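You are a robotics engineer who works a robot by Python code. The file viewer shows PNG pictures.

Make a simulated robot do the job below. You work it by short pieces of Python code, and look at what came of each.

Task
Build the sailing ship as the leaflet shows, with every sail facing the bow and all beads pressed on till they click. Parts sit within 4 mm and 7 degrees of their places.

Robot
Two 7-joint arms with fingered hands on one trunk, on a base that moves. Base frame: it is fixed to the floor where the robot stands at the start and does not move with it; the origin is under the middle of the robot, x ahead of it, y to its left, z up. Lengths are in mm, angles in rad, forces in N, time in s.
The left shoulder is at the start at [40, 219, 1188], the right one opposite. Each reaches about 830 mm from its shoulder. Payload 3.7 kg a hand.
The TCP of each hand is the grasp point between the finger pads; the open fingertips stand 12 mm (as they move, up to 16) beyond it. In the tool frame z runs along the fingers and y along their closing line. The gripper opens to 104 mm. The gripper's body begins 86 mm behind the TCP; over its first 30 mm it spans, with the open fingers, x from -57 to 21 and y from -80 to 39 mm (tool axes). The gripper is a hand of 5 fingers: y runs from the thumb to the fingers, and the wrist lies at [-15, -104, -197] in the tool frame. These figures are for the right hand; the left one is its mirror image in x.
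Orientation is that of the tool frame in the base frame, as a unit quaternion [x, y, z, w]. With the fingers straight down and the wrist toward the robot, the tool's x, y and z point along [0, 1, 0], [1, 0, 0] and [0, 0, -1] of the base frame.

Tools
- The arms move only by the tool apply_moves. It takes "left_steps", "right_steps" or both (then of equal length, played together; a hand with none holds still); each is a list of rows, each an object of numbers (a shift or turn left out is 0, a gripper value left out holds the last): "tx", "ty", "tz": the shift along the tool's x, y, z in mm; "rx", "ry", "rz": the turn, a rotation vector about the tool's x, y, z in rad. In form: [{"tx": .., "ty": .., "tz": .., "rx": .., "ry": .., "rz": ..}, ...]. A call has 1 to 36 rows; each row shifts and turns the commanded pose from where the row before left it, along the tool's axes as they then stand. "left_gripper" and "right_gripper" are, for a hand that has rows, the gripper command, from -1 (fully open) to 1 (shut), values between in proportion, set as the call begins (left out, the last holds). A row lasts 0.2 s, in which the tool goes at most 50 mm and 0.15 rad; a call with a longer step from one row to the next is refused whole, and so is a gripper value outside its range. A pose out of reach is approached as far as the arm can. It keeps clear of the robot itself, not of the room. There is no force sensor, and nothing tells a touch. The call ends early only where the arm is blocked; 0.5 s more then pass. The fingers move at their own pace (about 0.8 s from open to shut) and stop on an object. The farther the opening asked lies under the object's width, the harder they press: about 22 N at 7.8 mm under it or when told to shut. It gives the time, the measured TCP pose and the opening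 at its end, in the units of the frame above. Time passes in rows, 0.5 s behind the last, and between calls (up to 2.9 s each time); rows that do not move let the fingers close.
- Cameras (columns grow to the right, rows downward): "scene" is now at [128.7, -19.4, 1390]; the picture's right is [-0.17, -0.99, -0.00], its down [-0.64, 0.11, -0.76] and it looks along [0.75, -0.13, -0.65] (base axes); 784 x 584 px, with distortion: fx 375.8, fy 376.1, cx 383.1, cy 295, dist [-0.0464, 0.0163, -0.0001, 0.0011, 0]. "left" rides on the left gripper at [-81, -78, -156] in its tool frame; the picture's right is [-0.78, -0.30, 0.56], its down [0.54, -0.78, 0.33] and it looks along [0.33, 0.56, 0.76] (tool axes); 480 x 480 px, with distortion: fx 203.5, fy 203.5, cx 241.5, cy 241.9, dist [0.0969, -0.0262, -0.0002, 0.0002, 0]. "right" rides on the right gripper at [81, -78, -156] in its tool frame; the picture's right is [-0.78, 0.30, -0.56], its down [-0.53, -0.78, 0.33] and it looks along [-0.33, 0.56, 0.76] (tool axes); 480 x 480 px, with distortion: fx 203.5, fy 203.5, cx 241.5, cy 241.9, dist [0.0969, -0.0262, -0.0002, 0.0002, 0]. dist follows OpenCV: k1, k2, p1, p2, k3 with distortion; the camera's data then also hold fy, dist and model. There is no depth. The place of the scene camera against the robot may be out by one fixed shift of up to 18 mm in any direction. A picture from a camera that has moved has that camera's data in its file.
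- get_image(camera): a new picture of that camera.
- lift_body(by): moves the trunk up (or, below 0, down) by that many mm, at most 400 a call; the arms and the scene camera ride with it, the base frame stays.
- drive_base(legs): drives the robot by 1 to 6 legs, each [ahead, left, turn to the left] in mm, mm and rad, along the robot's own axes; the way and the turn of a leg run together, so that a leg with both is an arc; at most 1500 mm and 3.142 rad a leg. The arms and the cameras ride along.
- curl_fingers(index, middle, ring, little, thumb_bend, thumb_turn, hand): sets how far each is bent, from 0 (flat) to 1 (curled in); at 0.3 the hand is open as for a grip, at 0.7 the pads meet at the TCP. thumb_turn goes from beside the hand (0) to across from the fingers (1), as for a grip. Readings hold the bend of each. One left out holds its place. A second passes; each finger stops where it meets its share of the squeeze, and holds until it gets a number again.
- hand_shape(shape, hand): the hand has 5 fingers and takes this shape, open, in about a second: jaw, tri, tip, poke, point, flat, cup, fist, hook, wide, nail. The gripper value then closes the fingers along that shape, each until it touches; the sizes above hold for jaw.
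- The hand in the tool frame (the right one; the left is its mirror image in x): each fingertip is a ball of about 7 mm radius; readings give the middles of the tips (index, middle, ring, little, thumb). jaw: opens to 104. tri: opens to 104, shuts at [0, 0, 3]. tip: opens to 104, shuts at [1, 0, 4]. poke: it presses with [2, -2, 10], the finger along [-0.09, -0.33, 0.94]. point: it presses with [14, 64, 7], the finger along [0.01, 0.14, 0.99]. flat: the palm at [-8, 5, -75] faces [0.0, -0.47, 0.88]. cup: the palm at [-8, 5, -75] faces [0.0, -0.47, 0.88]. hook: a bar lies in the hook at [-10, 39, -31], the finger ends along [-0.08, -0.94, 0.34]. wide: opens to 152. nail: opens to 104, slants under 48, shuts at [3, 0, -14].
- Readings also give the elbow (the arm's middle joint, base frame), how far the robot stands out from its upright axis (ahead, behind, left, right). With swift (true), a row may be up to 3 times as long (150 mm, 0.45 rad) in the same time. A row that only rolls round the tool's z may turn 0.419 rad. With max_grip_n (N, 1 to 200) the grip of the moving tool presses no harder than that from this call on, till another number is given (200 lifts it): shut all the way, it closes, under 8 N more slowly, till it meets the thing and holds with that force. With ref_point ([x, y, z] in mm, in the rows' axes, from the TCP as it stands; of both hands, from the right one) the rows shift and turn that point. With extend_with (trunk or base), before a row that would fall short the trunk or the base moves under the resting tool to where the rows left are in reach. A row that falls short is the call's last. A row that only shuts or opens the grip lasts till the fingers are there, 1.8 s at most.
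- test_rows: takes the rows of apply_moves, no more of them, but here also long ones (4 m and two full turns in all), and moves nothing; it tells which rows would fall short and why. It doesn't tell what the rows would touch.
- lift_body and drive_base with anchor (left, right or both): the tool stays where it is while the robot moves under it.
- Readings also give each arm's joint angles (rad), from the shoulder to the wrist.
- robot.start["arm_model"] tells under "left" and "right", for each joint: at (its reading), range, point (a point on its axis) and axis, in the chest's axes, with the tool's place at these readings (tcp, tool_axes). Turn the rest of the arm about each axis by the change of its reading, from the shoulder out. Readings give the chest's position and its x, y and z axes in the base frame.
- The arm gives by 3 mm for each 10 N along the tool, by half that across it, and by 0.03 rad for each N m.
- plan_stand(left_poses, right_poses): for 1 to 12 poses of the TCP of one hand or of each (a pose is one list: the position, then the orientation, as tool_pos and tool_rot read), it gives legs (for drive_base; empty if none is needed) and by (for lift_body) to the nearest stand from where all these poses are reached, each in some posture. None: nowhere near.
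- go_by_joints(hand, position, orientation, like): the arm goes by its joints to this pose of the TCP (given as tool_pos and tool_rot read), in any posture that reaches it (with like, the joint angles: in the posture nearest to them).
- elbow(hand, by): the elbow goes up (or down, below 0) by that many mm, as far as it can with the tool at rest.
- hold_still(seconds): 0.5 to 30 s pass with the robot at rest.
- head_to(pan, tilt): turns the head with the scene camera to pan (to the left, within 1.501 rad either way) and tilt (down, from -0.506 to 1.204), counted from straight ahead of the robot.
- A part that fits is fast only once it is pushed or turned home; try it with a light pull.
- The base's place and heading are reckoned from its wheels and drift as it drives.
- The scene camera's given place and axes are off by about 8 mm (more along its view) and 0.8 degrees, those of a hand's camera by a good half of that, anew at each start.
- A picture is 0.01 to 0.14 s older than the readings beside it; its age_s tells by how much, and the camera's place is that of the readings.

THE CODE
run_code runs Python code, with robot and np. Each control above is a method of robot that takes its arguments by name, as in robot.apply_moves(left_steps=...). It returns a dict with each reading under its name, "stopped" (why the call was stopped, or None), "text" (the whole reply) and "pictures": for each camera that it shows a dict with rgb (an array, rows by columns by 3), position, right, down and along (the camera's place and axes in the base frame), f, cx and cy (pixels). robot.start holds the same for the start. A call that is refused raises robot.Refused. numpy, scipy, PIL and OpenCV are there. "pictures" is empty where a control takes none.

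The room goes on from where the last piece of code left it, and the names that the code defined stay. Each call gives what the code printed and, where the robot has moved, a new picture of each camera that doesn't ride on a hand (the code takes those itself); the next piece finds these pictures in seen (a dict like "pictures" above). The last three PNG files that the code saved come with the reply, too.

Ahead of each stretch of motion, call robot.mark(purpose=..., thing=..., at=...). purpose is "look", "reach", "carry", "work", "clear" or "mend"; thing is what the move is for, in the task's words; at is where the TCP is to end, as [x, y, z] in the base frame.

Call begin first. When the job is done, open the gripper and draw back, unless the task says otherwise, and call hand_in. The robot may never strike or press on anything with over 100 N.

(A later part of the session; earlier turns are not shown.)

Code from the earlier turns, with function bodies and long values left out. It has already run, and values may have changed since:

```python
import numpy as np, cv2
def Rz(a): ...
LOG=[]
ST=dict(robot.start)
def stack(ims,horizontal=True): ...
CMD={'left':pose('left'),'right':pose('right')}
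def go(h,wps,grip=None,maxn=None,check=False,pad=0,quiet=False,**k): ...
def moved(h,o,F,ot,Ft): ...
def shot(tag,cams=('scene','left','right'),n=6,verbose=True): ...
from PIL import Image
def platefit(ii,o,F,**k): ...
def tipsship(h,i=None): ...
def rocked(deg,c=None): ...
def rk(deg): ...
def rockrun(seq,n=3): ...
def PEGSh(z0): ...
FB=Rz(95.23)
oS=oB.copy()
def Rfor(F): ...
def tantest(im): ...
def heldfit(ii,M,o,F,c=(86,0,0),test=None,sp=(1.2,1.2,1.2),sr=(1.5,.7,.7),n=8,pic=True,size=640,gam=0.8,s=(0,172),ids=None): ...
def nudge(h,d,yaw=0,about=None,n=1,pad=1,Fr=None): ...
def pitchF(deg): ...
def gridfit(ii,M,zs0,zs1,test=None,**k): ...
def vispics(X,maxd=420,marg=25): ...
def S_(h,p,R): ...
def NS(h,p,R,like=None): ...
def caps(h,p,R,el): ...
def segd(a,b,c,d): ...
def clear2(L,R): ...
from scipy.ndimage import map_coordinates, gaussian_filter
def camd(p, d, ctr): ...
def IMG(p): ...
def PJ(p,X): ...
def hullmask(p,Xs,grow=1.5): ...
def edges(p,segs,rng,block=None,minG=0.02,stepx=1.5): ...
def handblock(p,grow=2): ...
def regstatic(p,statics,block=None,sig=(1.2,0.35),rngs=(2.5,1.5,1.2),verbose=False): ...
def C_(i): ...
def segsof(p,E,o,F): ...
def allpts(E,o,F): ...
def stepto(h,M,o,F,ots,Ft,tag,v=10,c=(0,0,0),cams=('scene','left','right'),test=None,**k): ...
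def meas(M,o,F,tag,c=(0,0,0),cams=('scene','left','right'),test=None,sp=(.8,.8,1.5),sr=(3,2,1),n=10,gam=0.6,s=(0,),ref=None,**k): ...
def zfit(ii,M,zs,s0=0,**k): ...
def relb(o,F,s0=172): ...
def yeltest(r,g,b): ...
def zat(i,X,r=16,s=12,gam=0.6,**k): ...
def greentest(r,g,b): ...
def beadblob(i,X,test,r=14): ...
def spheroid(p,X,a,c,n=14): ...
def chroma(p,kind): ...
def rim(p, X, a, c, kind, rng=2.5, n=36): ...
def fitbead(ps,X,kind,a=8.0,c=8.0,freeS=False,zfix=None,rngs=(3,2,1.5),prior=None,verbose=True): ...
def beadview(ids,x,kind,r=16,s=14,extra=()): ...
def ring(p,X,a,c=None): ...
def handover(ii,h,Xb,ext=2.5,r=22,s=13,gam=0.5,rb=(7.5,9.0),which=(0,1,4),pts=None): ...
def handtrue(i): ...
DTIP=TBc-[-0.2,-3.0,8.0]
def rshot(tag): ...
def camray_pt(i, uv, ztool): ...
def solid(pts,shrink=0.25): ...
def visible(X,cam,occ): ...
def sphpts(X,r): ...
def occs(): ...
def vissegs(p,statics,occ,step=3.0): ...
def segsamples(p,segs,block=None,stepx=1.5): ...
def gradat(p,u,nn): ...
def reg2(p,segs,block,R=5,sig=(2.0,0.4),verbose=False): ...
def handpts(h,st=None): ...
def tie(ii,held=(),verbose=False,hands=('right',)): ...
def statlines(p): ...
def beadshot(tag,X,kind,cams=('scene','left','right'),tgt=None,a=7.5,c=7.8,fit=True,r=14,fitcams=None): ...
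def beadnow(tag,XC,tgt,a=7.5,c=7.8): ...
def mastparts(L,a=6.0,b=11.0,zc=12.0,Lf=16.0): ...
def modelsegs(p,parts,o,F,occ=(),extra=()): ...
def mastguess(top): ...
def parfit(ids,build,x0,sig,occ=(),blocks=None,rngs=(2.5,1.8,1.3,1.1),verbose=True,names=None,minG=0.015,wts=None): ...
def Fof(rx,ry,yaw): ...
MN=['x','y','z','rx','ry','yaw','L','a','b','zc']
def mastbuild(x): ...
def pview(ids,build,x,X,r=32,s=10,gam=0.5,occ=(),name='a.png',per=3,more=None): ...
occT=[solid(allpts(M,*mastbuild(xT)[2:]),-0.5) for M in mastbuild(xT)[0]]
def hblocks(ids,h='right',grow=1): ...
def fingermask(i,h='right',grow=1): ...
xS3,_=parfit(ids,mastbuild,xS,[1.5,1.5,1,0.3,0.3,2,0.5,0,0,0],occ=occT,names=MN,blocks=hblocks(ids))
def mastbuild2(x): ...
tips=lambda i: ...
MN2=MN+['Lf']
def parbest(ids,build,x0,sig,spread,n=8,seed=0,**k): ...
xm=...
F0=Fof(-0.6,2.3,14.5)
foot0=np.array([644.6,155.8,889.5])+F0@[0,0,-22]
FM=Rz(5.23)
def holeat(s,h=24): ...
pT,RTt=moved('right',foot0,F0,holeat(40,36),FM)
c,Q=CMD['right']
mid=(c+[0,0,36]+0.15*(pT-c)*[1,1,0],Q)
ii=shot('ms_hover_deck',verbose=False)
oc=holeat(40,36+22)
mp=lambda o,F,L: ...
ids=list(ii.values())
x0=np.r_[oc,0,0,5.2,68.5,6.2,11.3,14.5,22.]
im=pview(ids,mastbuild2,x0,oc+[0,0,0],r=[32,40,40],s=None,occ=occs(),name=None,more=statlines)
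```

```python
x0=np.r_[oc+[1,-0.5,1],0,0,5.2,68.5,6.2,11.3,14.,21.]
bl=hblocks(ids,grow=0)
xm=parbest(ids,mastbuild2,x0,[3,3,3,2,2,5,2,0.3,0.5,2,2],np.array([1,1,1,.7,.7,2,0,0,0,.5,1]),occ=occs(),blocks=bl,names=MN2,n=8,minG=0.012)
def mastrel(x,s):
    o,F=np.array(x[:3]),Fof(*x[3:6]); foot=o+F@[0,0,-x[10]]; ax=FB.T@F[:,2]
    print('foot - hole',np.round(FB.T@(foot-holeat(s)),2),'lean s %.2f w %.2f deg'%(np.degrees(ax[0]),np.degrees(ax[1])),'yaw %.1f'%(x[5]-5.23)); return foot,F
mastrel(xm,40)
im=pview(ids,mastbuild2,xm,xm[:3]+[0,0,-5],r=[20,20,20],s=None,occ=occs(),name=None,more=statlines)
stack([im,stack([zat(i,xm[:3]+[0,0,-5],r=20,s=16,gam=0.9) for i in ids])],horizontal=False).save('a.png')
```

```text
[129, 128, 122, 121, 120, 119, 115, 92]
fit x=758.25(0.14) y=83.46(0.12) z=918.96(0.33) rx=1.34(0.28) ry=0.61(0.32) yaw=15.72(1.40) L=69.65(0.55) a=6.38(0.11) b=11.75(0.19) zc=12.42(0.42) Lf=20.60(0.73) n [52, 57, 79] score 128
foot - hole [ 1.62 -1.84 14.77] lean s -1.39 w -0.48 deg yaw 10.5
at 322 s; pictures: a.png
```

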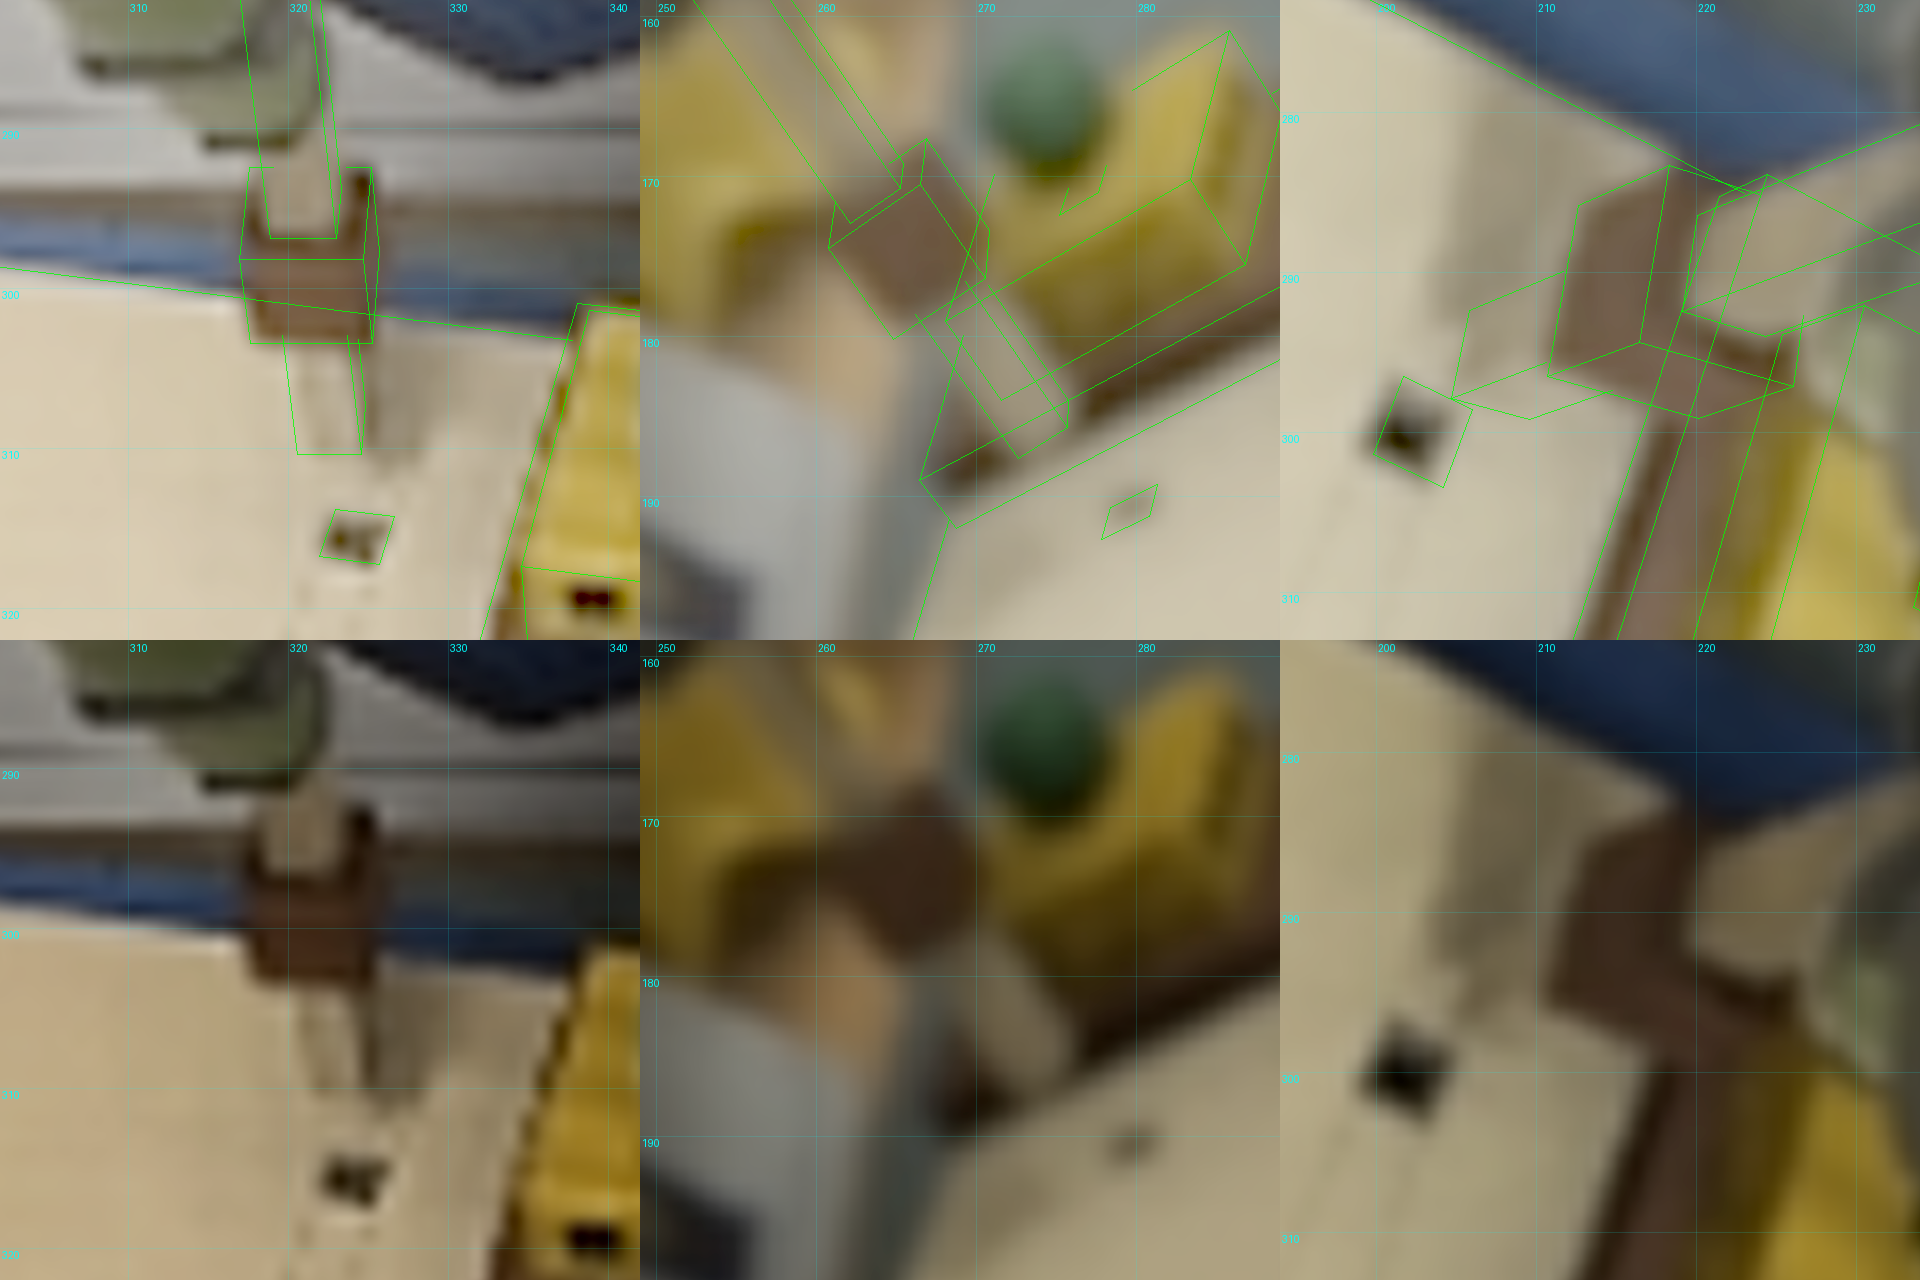

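```python
def mastmove(x,s,hs,v=8,n=None,dl=(0,0),yawoff=0,fix=1.0):
    o,F=np.array(x[:3]),Fof(*x[3:6]); foot=o+F@[0,0,-x[10]]
    Ft=Fof(x[3]*(1-fix),x[4]*(1-fix),x[5]+(5.23+yawoff-x[5])*fix)
    wps=[moved('right',foot,F,holeat(s,24+h_)+FB@[dl[0],dl[1],0],Ft) for h_ in hs]
    go('right',wps,v=v,blend=1,pad=1,**({} if n is None else {'n':n}))
    y=np.array(x); y[3:6]=[x[3]*(1-fix),x[4]*(1-fix),x[5]+(5.23+yawoff-x[5])*fix]; y[:3]=holeat(s,24+hs[-1])+FB@[dl[0],dl[1],0]+Ft@[0,0,x[10]]; return y
def mastmeas(y,s,tag,sig=[2,2,2,1.5,1.5,4,0.3,0.1,0.15,0.3,0.4],n=6,cams=('scene','left','right'),r=20,dz=-5,gam=0.8):
    ii=shot(tag,verbose=False,cams=cams,n=8); tie(ii,[mp(y[:3],Fof(*y[3:6]),y[6])]); ids=list(ii.values())
    x=parbest(ids,mastbuild2,y,sig,np.array([.6,.6,.8,.5,.5,2,0,0,0,0,0]),occ=occs(),blocks=hblocks(ids,grow=0),names=MN2,n=n,minG=0.012,rngs=(2,1.5,1.2))
    mastrel(x,s); ph_,Rh=handtrue(ii['right']); print('hand',np.round(FB.T@(ph_-holeat(s)),2),'collar in hand',np.round(Rh.T@(x[:3]-ph_),2),'axis',np.round(np.degrees(Rh.T@Fof(*x[3:6])[:,2])[:2],2),'tips',[ST['right_fingertips'][k] for k in (0,4)])
    im=pview(ids,mastbuild2,x,x[:3]+[0,0,dz],r=r,s=None,occ=occs(),name=None,more=statlines)
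    stack([im,stack([zat(i,x[:3]+[0,0,dz],r=r,s=320//r,gam=gam) for i in ids])],horizontal=False).save('a.png'); return x,ii
ph_,Rh=handtrue(ii['right']); print('collar in hand',np.round(Rh.T@(xm[:3]-ph_),2),'axis',np.round(np.degrees(Rh.T@Fof(*xm[3:6])[:,2])[:2],2))
y=mastmove(xm,40,[4.0],n=3)
xm,ii=mastmeas(y,40,'ms_4',sig=[2,2,2,1.5,1.5,4,1,0.2,0.3,1,1])
```

```text
collar in hand [ 2.07 -1.03 49.38] axis [-1.29  3.04]
right t 323.2 at [752.7  82.  958.7] yaw -7.4 meas-cmd [-3.1 -2.4 -0.2] deg [-0.11 -0.33  0.27] w 3.5 q [ 1.62  0.31 -1.74  1.77  1.   -1.82  2.13]
[137, 136, 136, 134, 134, 129]
fit x=756.60(0.11) y=81.20(0.10) z=907.44(0.32) rx=-1.52(0.28) ry=0.05(0.23) yaw=-6.59(1.34) L=69.98(0.52) a=6.18(0.10) b=11.80(0.19) zc=13.09(0.38) Lf=20.99(0.61) n [50, 59, 78] score 138
foot - hole [-1.54 -0.09  2.86] lean s 1.51 w -0.19 deg yaw -11.8
hand [-1.94  1.24 72.97] collar in hand [ 2.57 -1.49 49.06] axis [-0.04  2.96] tips [[1.1, 8.3, 4.1], [1.0, -7.9, 2.6]]
at 323 s; pictures: scene, a.png
```

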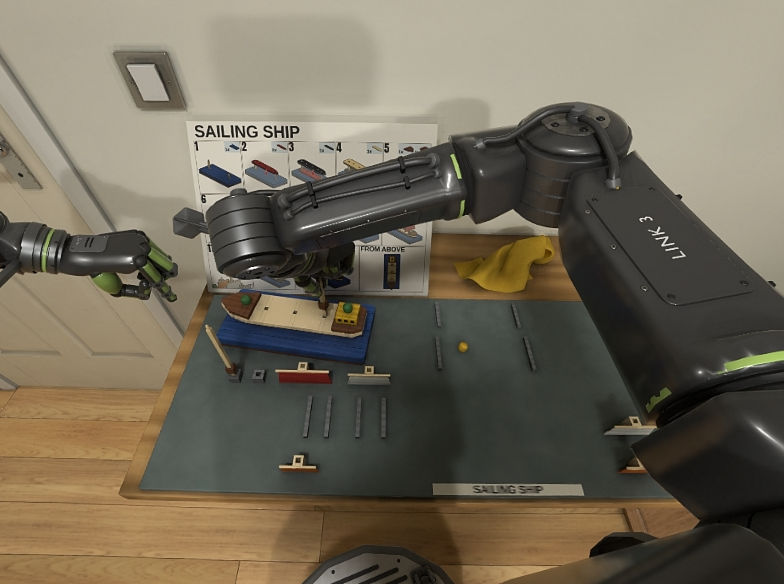

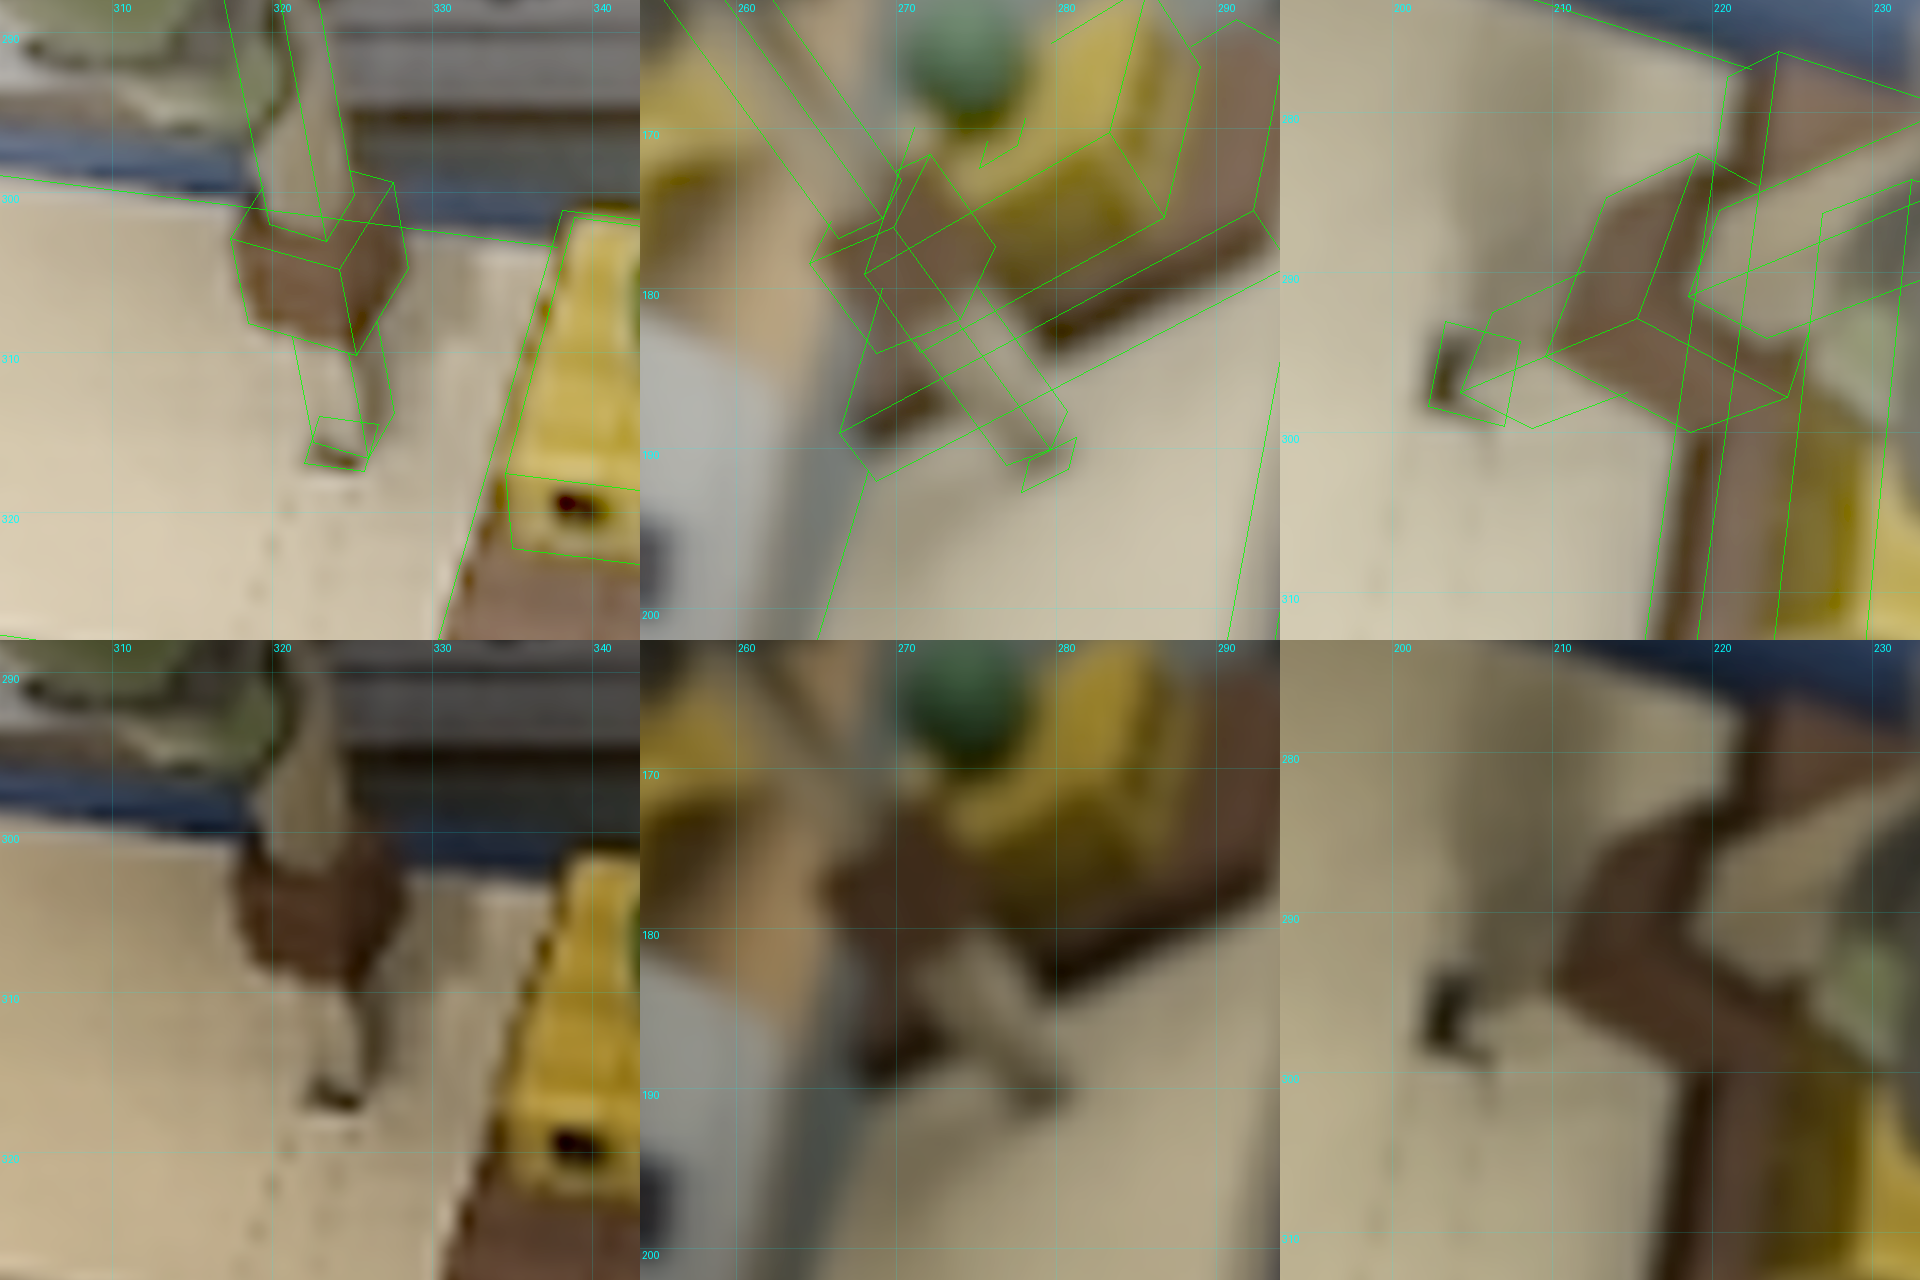

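```python
y=mastmove(xm,40,[2.5],n=2,fix=0.85)
xm,ii=mastmeas(y,40,'ms_2',sig=[2,2,2,1.5,1.5,6,0.5,0.1,0.2,0.5,0.5])
```

```text
right t 324.2 at [752.6  83.3 956.8] yaw 2.6 meas-cmd [-2.6 -0.8 -1.8] deg [-0.17 -0.1   0.3 ] w 2.7 q [ 1.62  0.38 -1.75  1.86  0.94 -1.71  2.02]
[135, 133, 133, 132, 127, 123]
fit x=756.11(0.12) y=83.61(0.11) z=906.71(0.30) rx=0.28(0.26) ry=0.08(0.24) yaw=5.34(1.40) L=70.05(0.39) a=6.19(0.07) b=11.76(0.13) zc=13.29(0.32) Lf=21.92(0.40) n [43, 59, 80] score 130
foot - hole [1.57 0.12 1.19] lean s -0.29 w -0.05 deg yaw 0.1
hand [-0.68  1.37 73.19] collar in hand [ 2.35 -1.07 50.07] axis [-0.48  2.66] tips [[1.1, 8.3, 4.1], [1.0, -7.9, 2.6]]
at 324 s; pictures: scene, a.png
```

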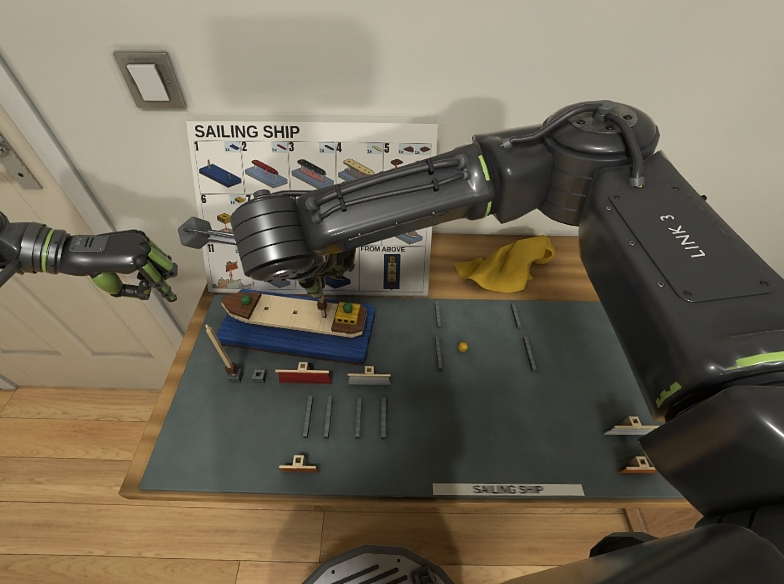

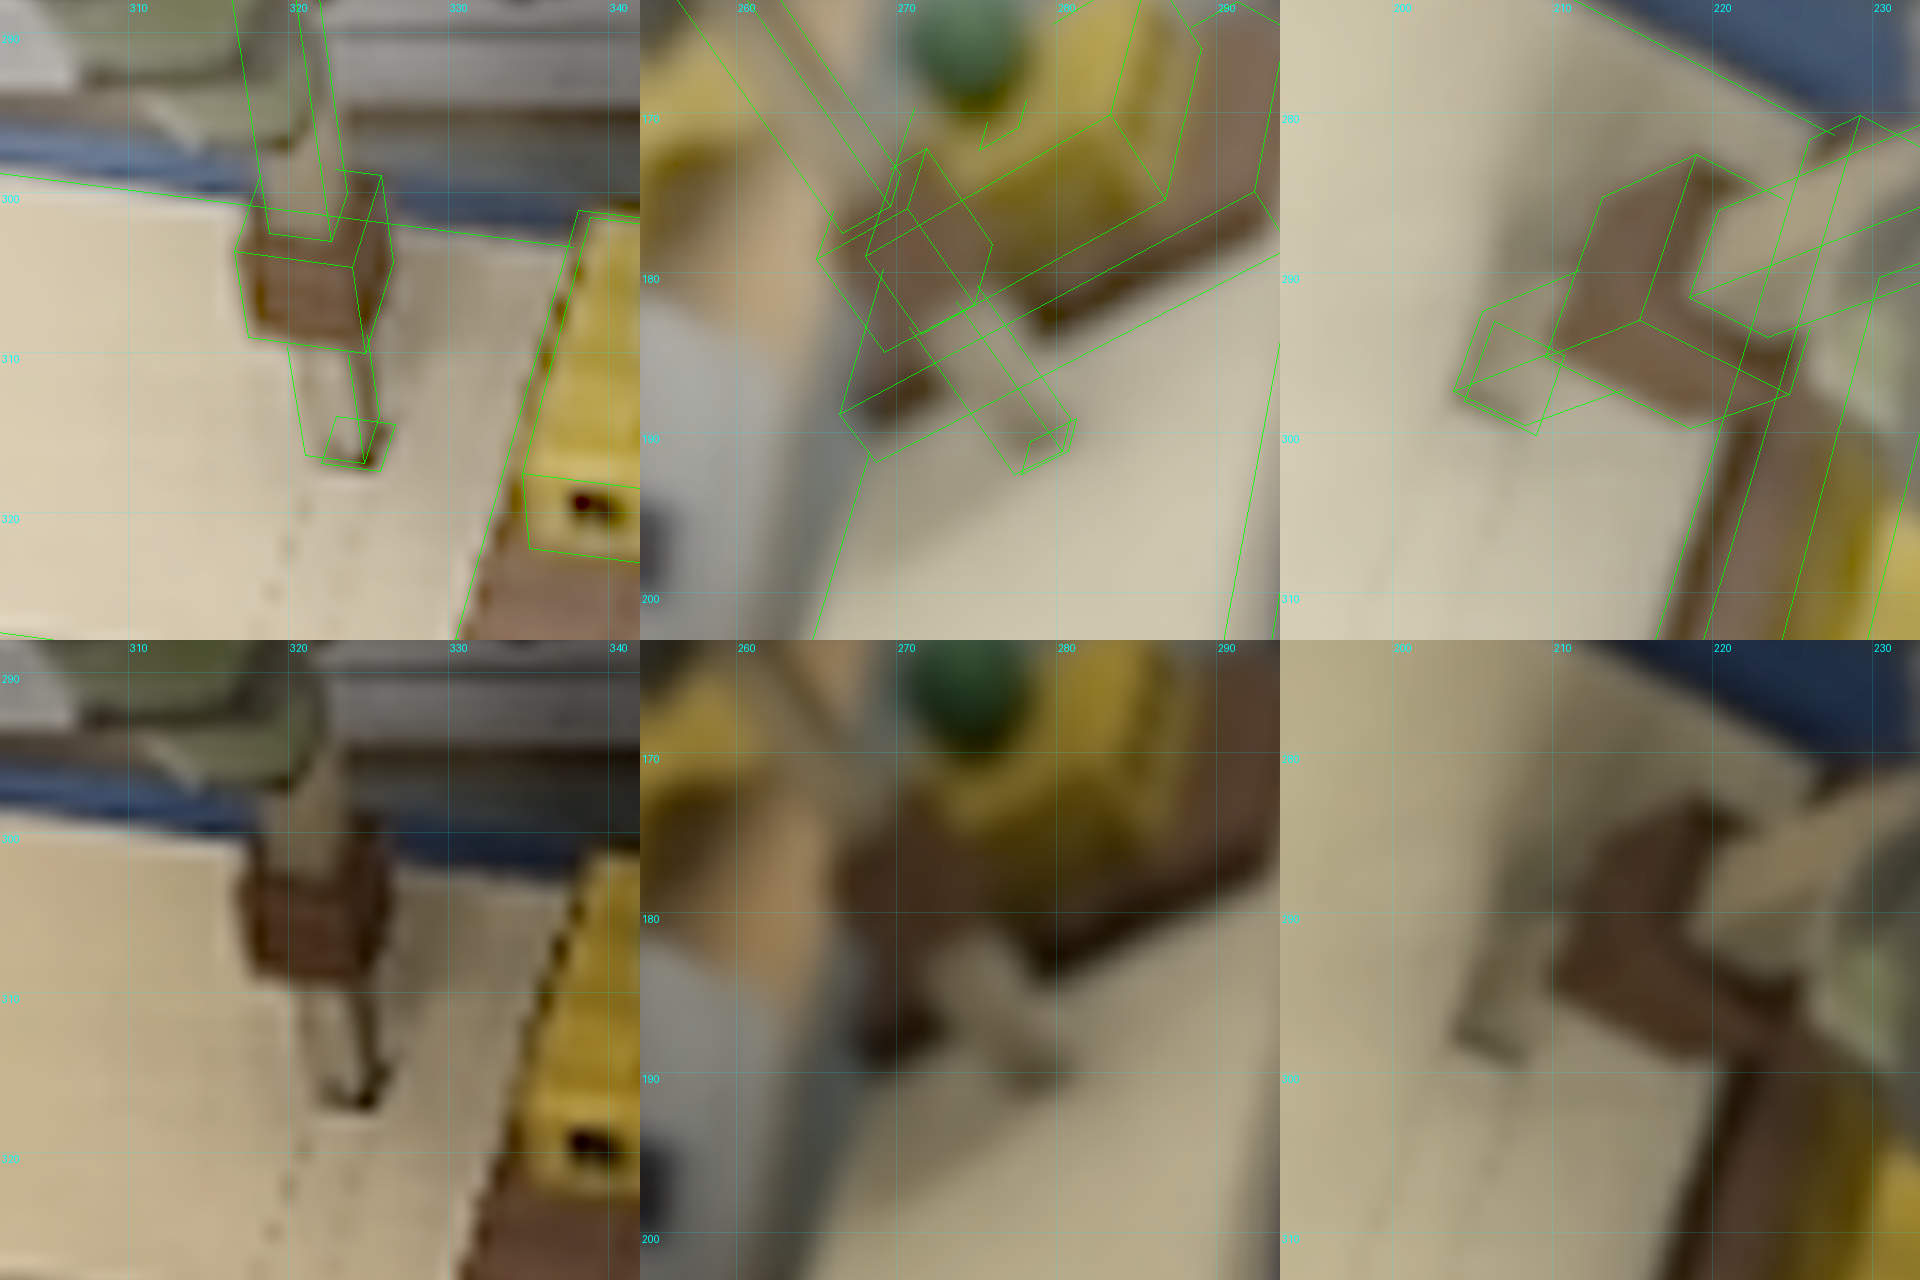

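```python
nudge('right',[-1.3,0,0],n=1)
y=xm.copy(); y[:3]+=FB@[-1.3,0,0]
xm,ii=mastmeas(y,40,'ms_2b',sig=[2,2,1,1,1,4,0.3,0.1,0.2,0.3,0.3],r=16,dz=-12)
```

```text
right t 324.8 at [753.2  82.1 958.2] yaw 2.6 meas-cmd [-2.1 -0.7 -0.4] deg [-0.01 -0.1   0.31] w 3.2 q [ 1.62  0.39 -1.75  1.87  0.94 -1.71  2.02]
[134, 133, 131, 131, 130, 117]
fit x=756.05(0.13) y=81.88(0.10) z=906.69(0.29) rx=-0.49(0.24) ry=-0.35(0.24) yaw=3.66(1.52) L=69.92(0.28) a=6.23(0.07) b=11.91(0.13) zc=13.44(0.25) Lf=22.03(0.29) n [49, 61, 78] score 131
foot - hole [-0.46  0.21  1.05] lean s 0.52 w 0.30 deg yaw -1.6
hand [-2.11  1.64 73.35] collar in hand [ 2.03 -0.95 50.26] axis [0.36 2.19] tips [[1.1, 8.3, 4.1], [1.0, -7.9, 2.6]]
at 325 s; pictures: scene, a.png
```

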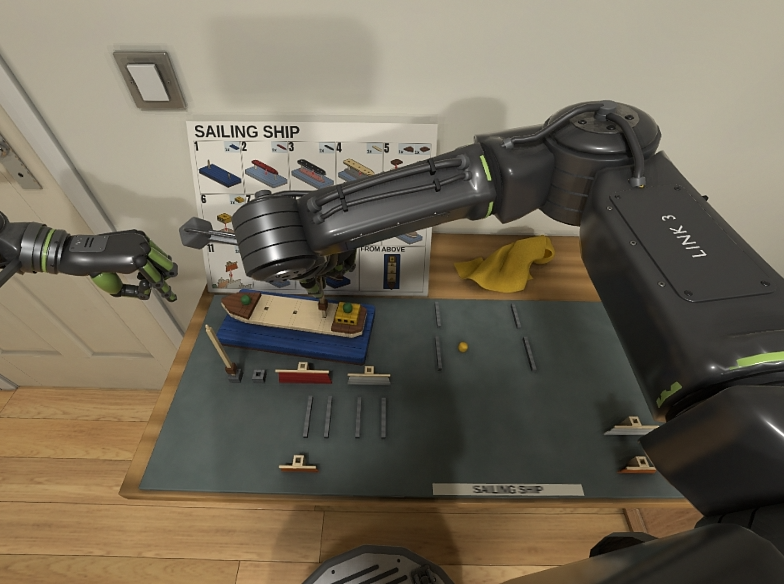

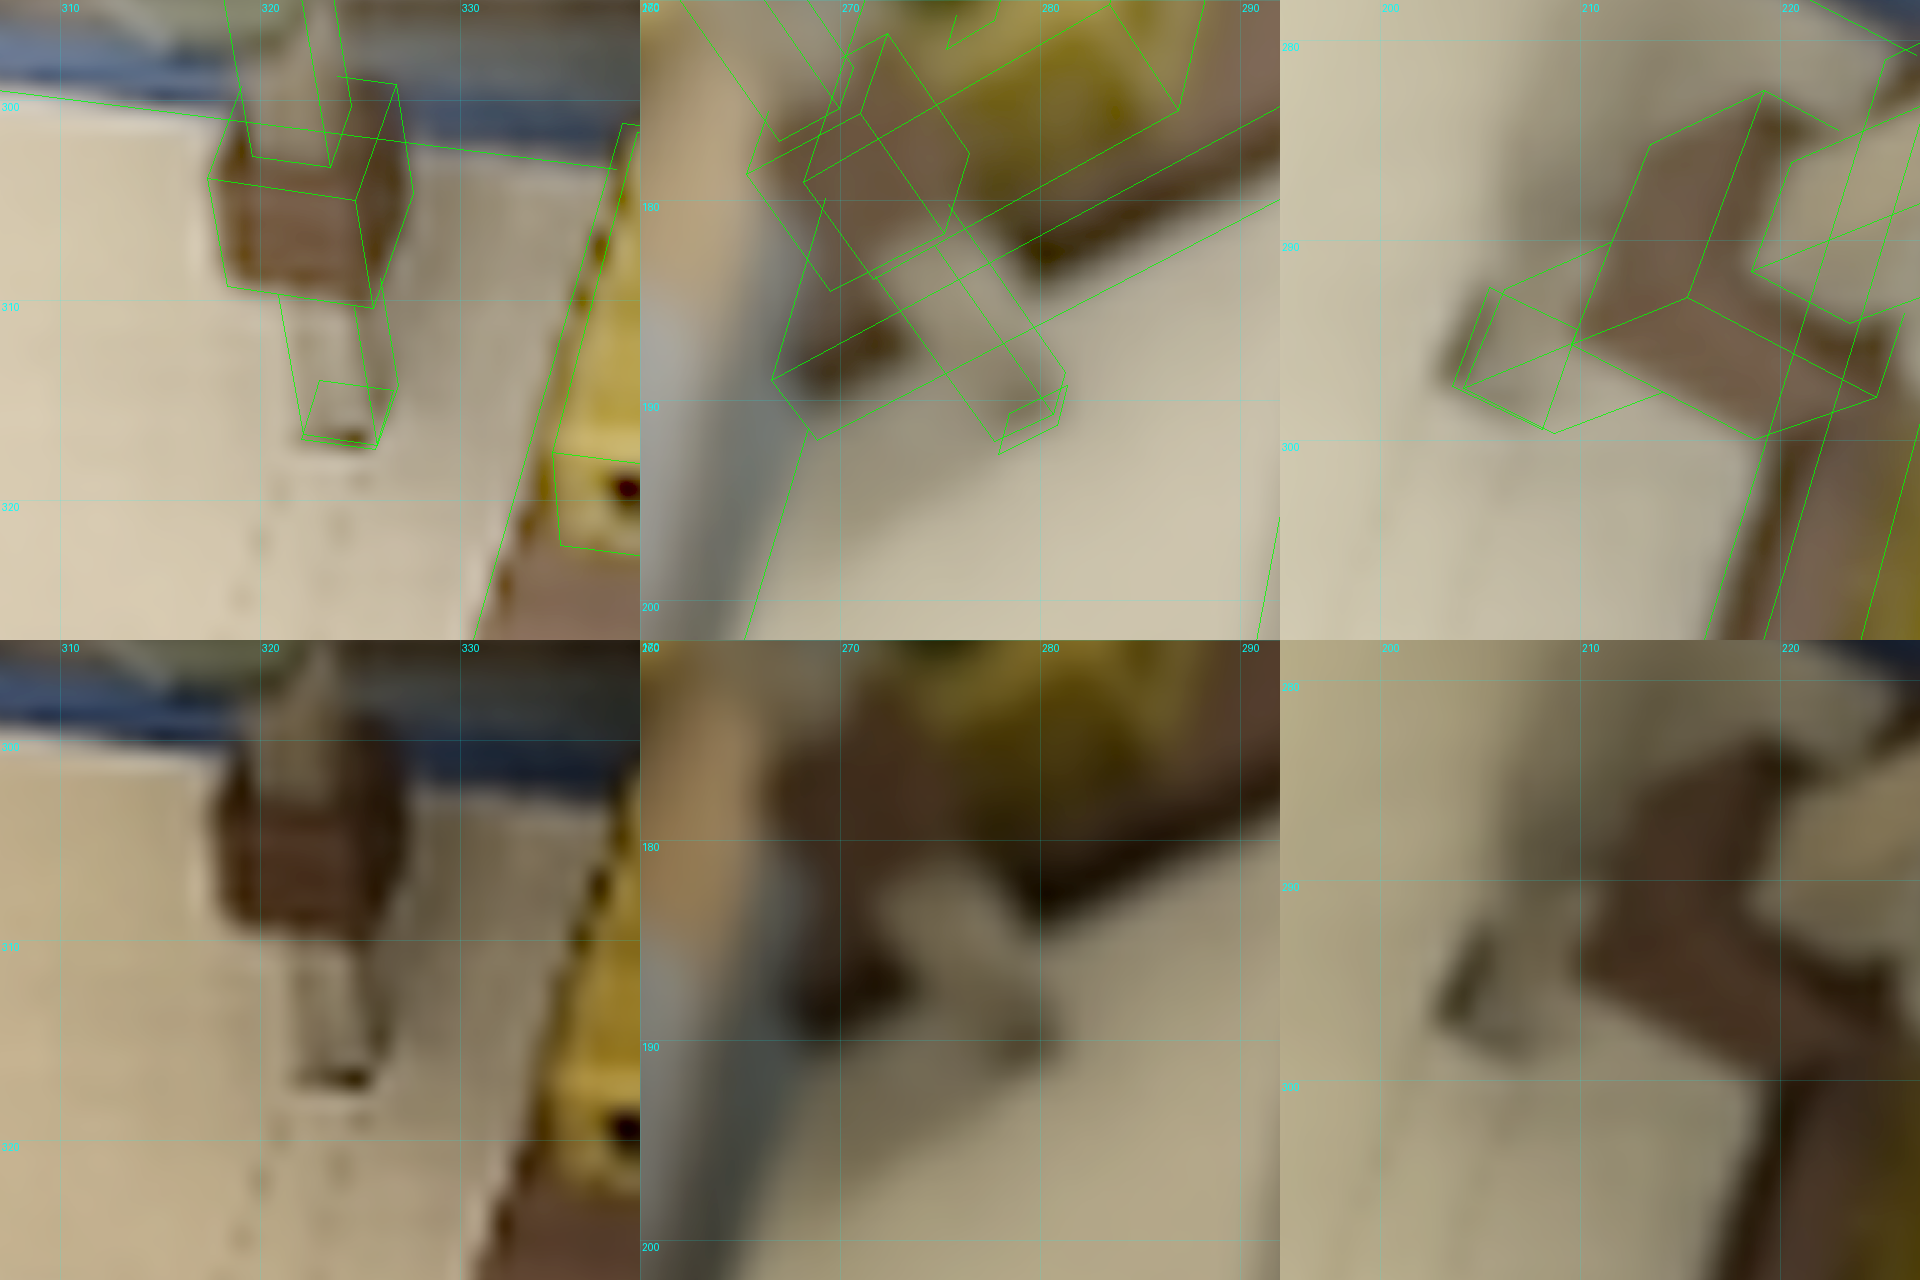

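```python
c,Q=CMD['right']
go('right',[(c+FB@[0.4,-0.1,-0.5],Q),(c+FB@[0.4,-0.1,-4.5],Q)],n=3,blend=1,pad=1)
y=xm.copy(); y[:3]+=FB@[0.4,-0.1,-4.5]
xm,ii=mastmeas(y,40,'ms_in',sig=[2,2,2,1.5,1.5,4,0.3,0.1,0.2,0.3,0.1],r=16,dz=-8)
```

```text
right t 325.9 at [753.5  83.4 954.5] yaw 2.3 meas-cmd [-1.9  0.2  0.4] deg [ 0.   -0.1  -0.02] w 3.8 q [ 1.61  0.39 -1.76  1.86  0.93 -1.71  2.02]
[106, 106, 106, 105, 104, 102]
fit x=756.20(0.13) y=82.50(0.12) z=904.33(0.33) rx=-0.04(0.27) ry=-1.92(0.27) yaw=12.47(1.40) L=69.88(0.27) a=6.16(0.08) b=11.90(0.13) zc=13.39(0.25) Lf=22.03(0.10) n [50, 36, 64] score 105
foot - hole [ 0.26 -0.62 -1.29] lean s 0.21 w 1.91 deg yaw 7.2
hand [-2.02  1.59 69.25] collar in hand [ 2.53 -0.81 48.52] axis [0.01 0.68] tips [[2.2, 3.2, 2.6], [0.5, -5.8, 1.4]]
at 326 s; pictures: scene, a.png
```

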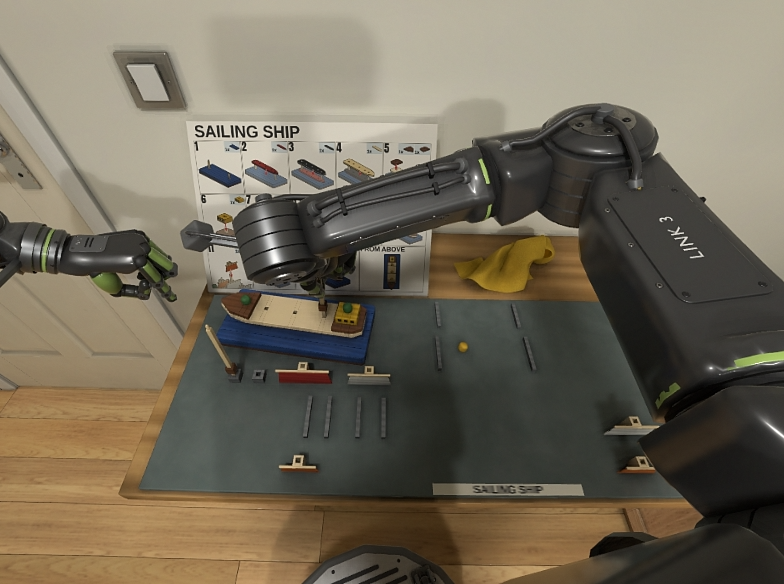

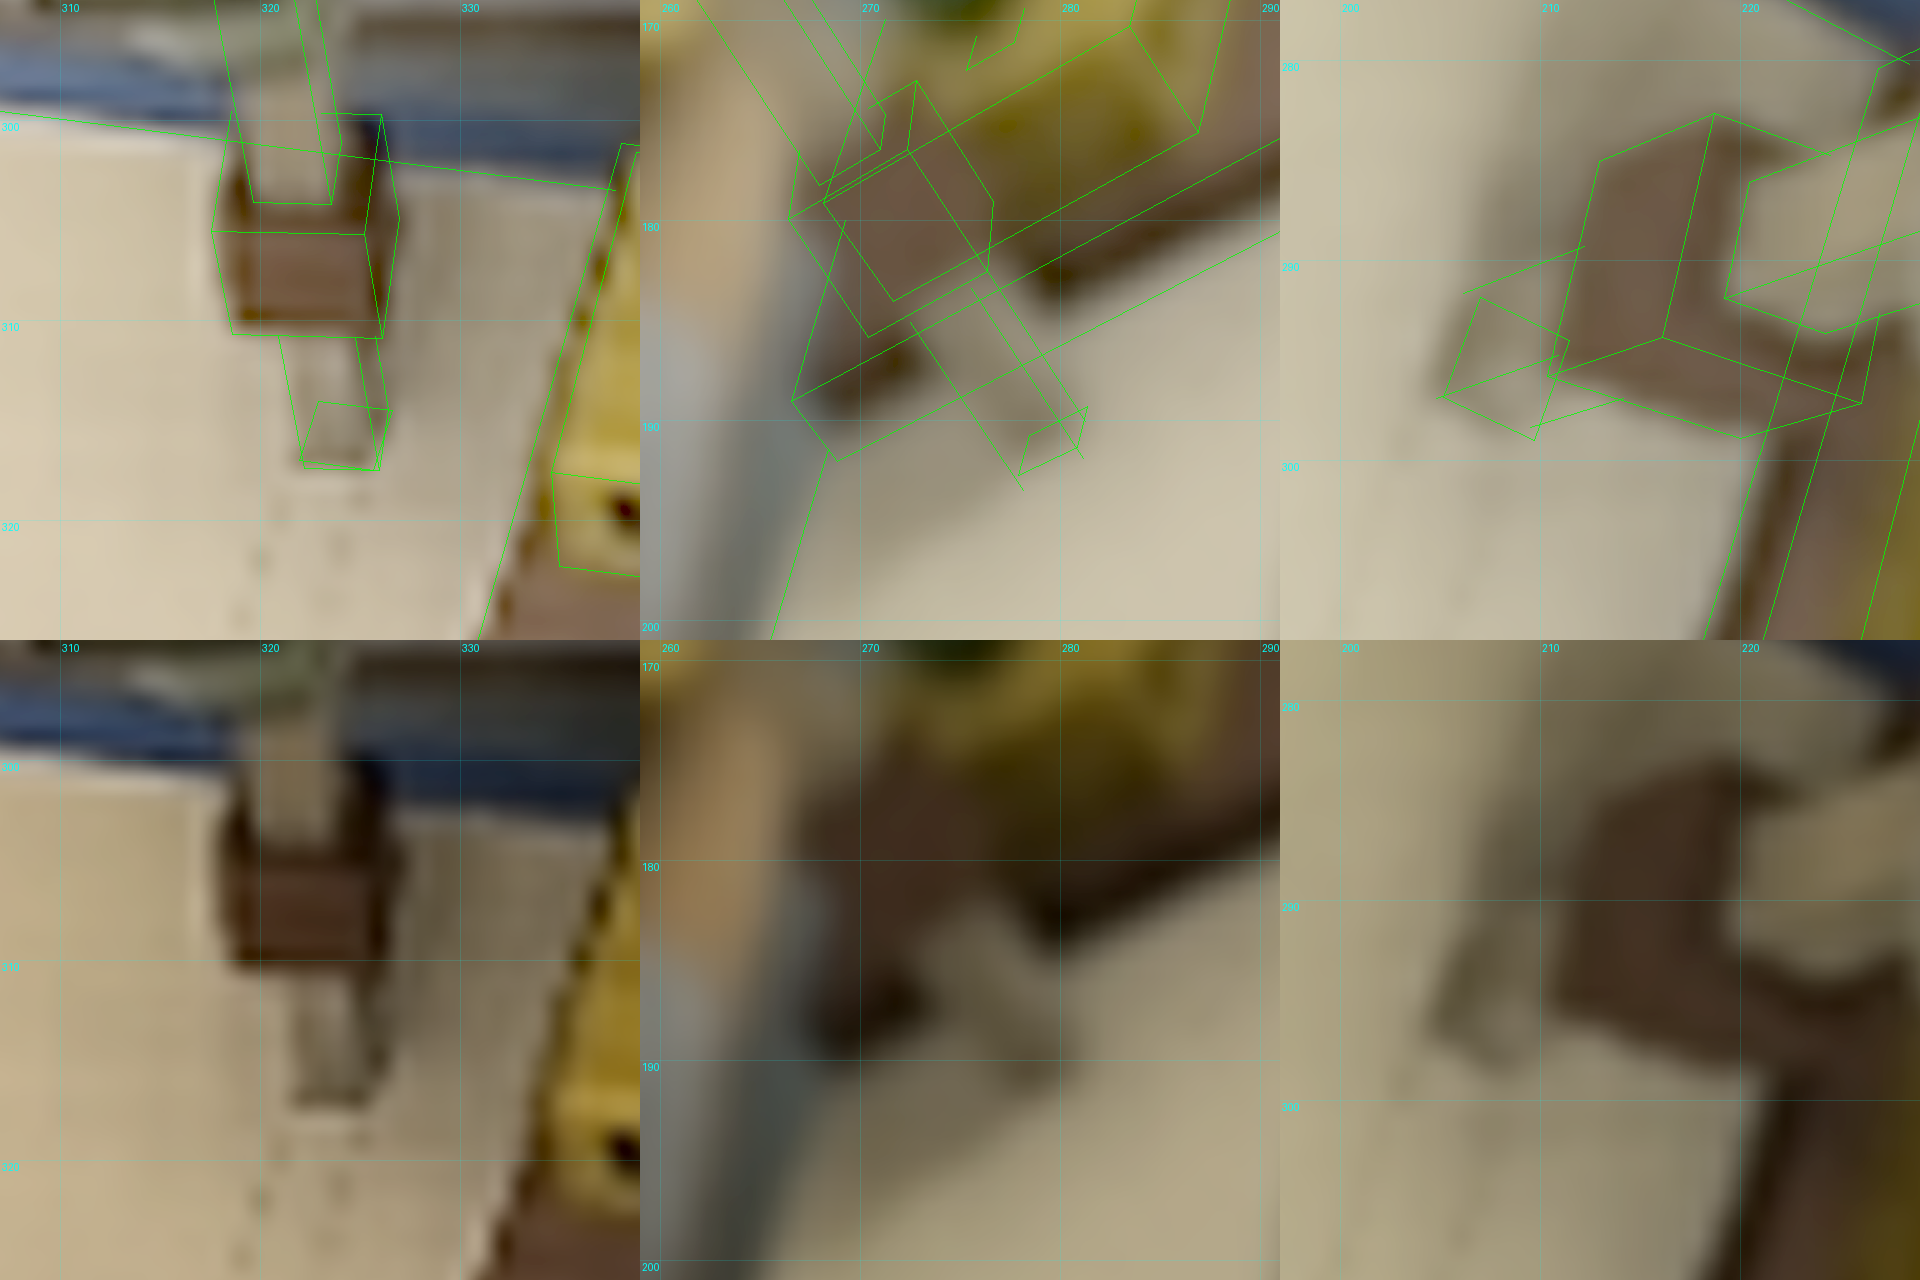

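```python
def gapprof(i,s,axis,half=1.8,rng=(-2,9)):
    p=C_(i); im=(np.asarray(p['rgb'],float).mean(2)/255)**2.2; t=np.arange(rng[0],rng[1],0.25); a=np.linspace(-half,half,7)
    P=np.array([[holeat(s)+FB@([tt,aa,0] if axis==0 else [aa,tt,0]) for aa in a] for tt in t]).reshape(-1,3); uv=PJ(p,P)
    return t,map_coordinates(im,[uv[:,1],uv[:,0]],order=3).reshape(len(t),-1).mean(1)
import matplotlib; matplotlib.use('Agg'); import matplotlib.pyplot as plt
tags=['ms_hover_deck','ms_4','ms_2','ms_2b','ms_in']
byt=lambda tag,cam:[i for i in range(len(LOG)) if LOG[i]['tag']==tag and LOG[i]['cam']==cam][-1]
fig,ax=plt.subplots(1,4,figsize=(19,6))
for k,(cam,axis) in enumerate((('scene',1),('right',1),('right',0),('scene',0))):
    for tg in tags:
        t,v=gapprof(byt(tg,cam),40,axis,rng=(-9,10)); ax[k].plot(t,v/v[-4:].mean(),label=tg)
    ax[k].set_title(cam+' '+'sw'[axis]); ax[k].grid(); ax[k].set_xticks(range(-9,10))
ax[0].legend(); plt.tight_layout(); plt.savefig('a.png',dpi=100); plt.close()
```

```text
Traceback (most recent call last):
  File "code217", line 5, in <module>
    import matplotlib; matplotlib.use('Agg'); import matplotlib.pyplot as plt
    ^^^^^^^^^^^^^^^^^
ModuleNotFoundError: No module named 'matplotlib'
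at 326 s; pictures: none, as the robot has not moved
```

```python
from PIL import ImageDraw
def plot(curves,xr,yr,size=(480,420),title=''):
    im=Image.new('RGB',size,'white'); d=ImageDraw.Draw(im); W,H=size
    fx=lambda x:(x-xr[0])/(xr[1]-xr[0])*W; fy=lambda y:H-(y-yr[0])/(yr[1]-yr[0])*H
    for x in range(int(np.ceil(xr[0])),int(xr[1])+1): d.line([(fx(x),0),(fx(x),H)],fill=(225,225,225)); d.text((fx(x)+2,H-12),str(x),fill='black')
    for y in np.arange(0,yr[1],0.25): d.line([(0,fy(y)),(W,fy(y))],fill=(225,225,225))
    for k,(t,v,l) in enumerate(curves):
        c=['black','blue','green','orange','red','purple','cyan'][k%7]; d.line([(fx(a),fy(b)) for a,b in zip(t,v)],fill=c,width=2); d.text((4,16+12*k),l,fill=c)
    d.text((4,2),title,fill='black'); return im
tags=['ms_hover_deck','ms_4','ms_2','ms_2b','ms_in']
byt=lambda tag,cam:[i for i in range(len(LOG)) if LOG[i]['tag']==tag and LOG[i]['cam']==cam][-1]
def gapplots(tags,s,name='a.png'):
    ims=[]
    for cam,axis in (('scene',1),('right',1),('right',0),('scene',0)):
        cs=[]
        for tg in tags:
            t,v=gapprof(byt(tg,cam),s,axis,rng=(-9,10)); cs.append((t,v/v[-4:].mean(),tg))
        ims.append(plot(cs,(-9,10),(0,1.3),title=cam+' '+'sw'[axis]))
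    stack(ims).save(name)
gapplots(tags,40)
```

```text
at 326 s; pictures: a.png
```

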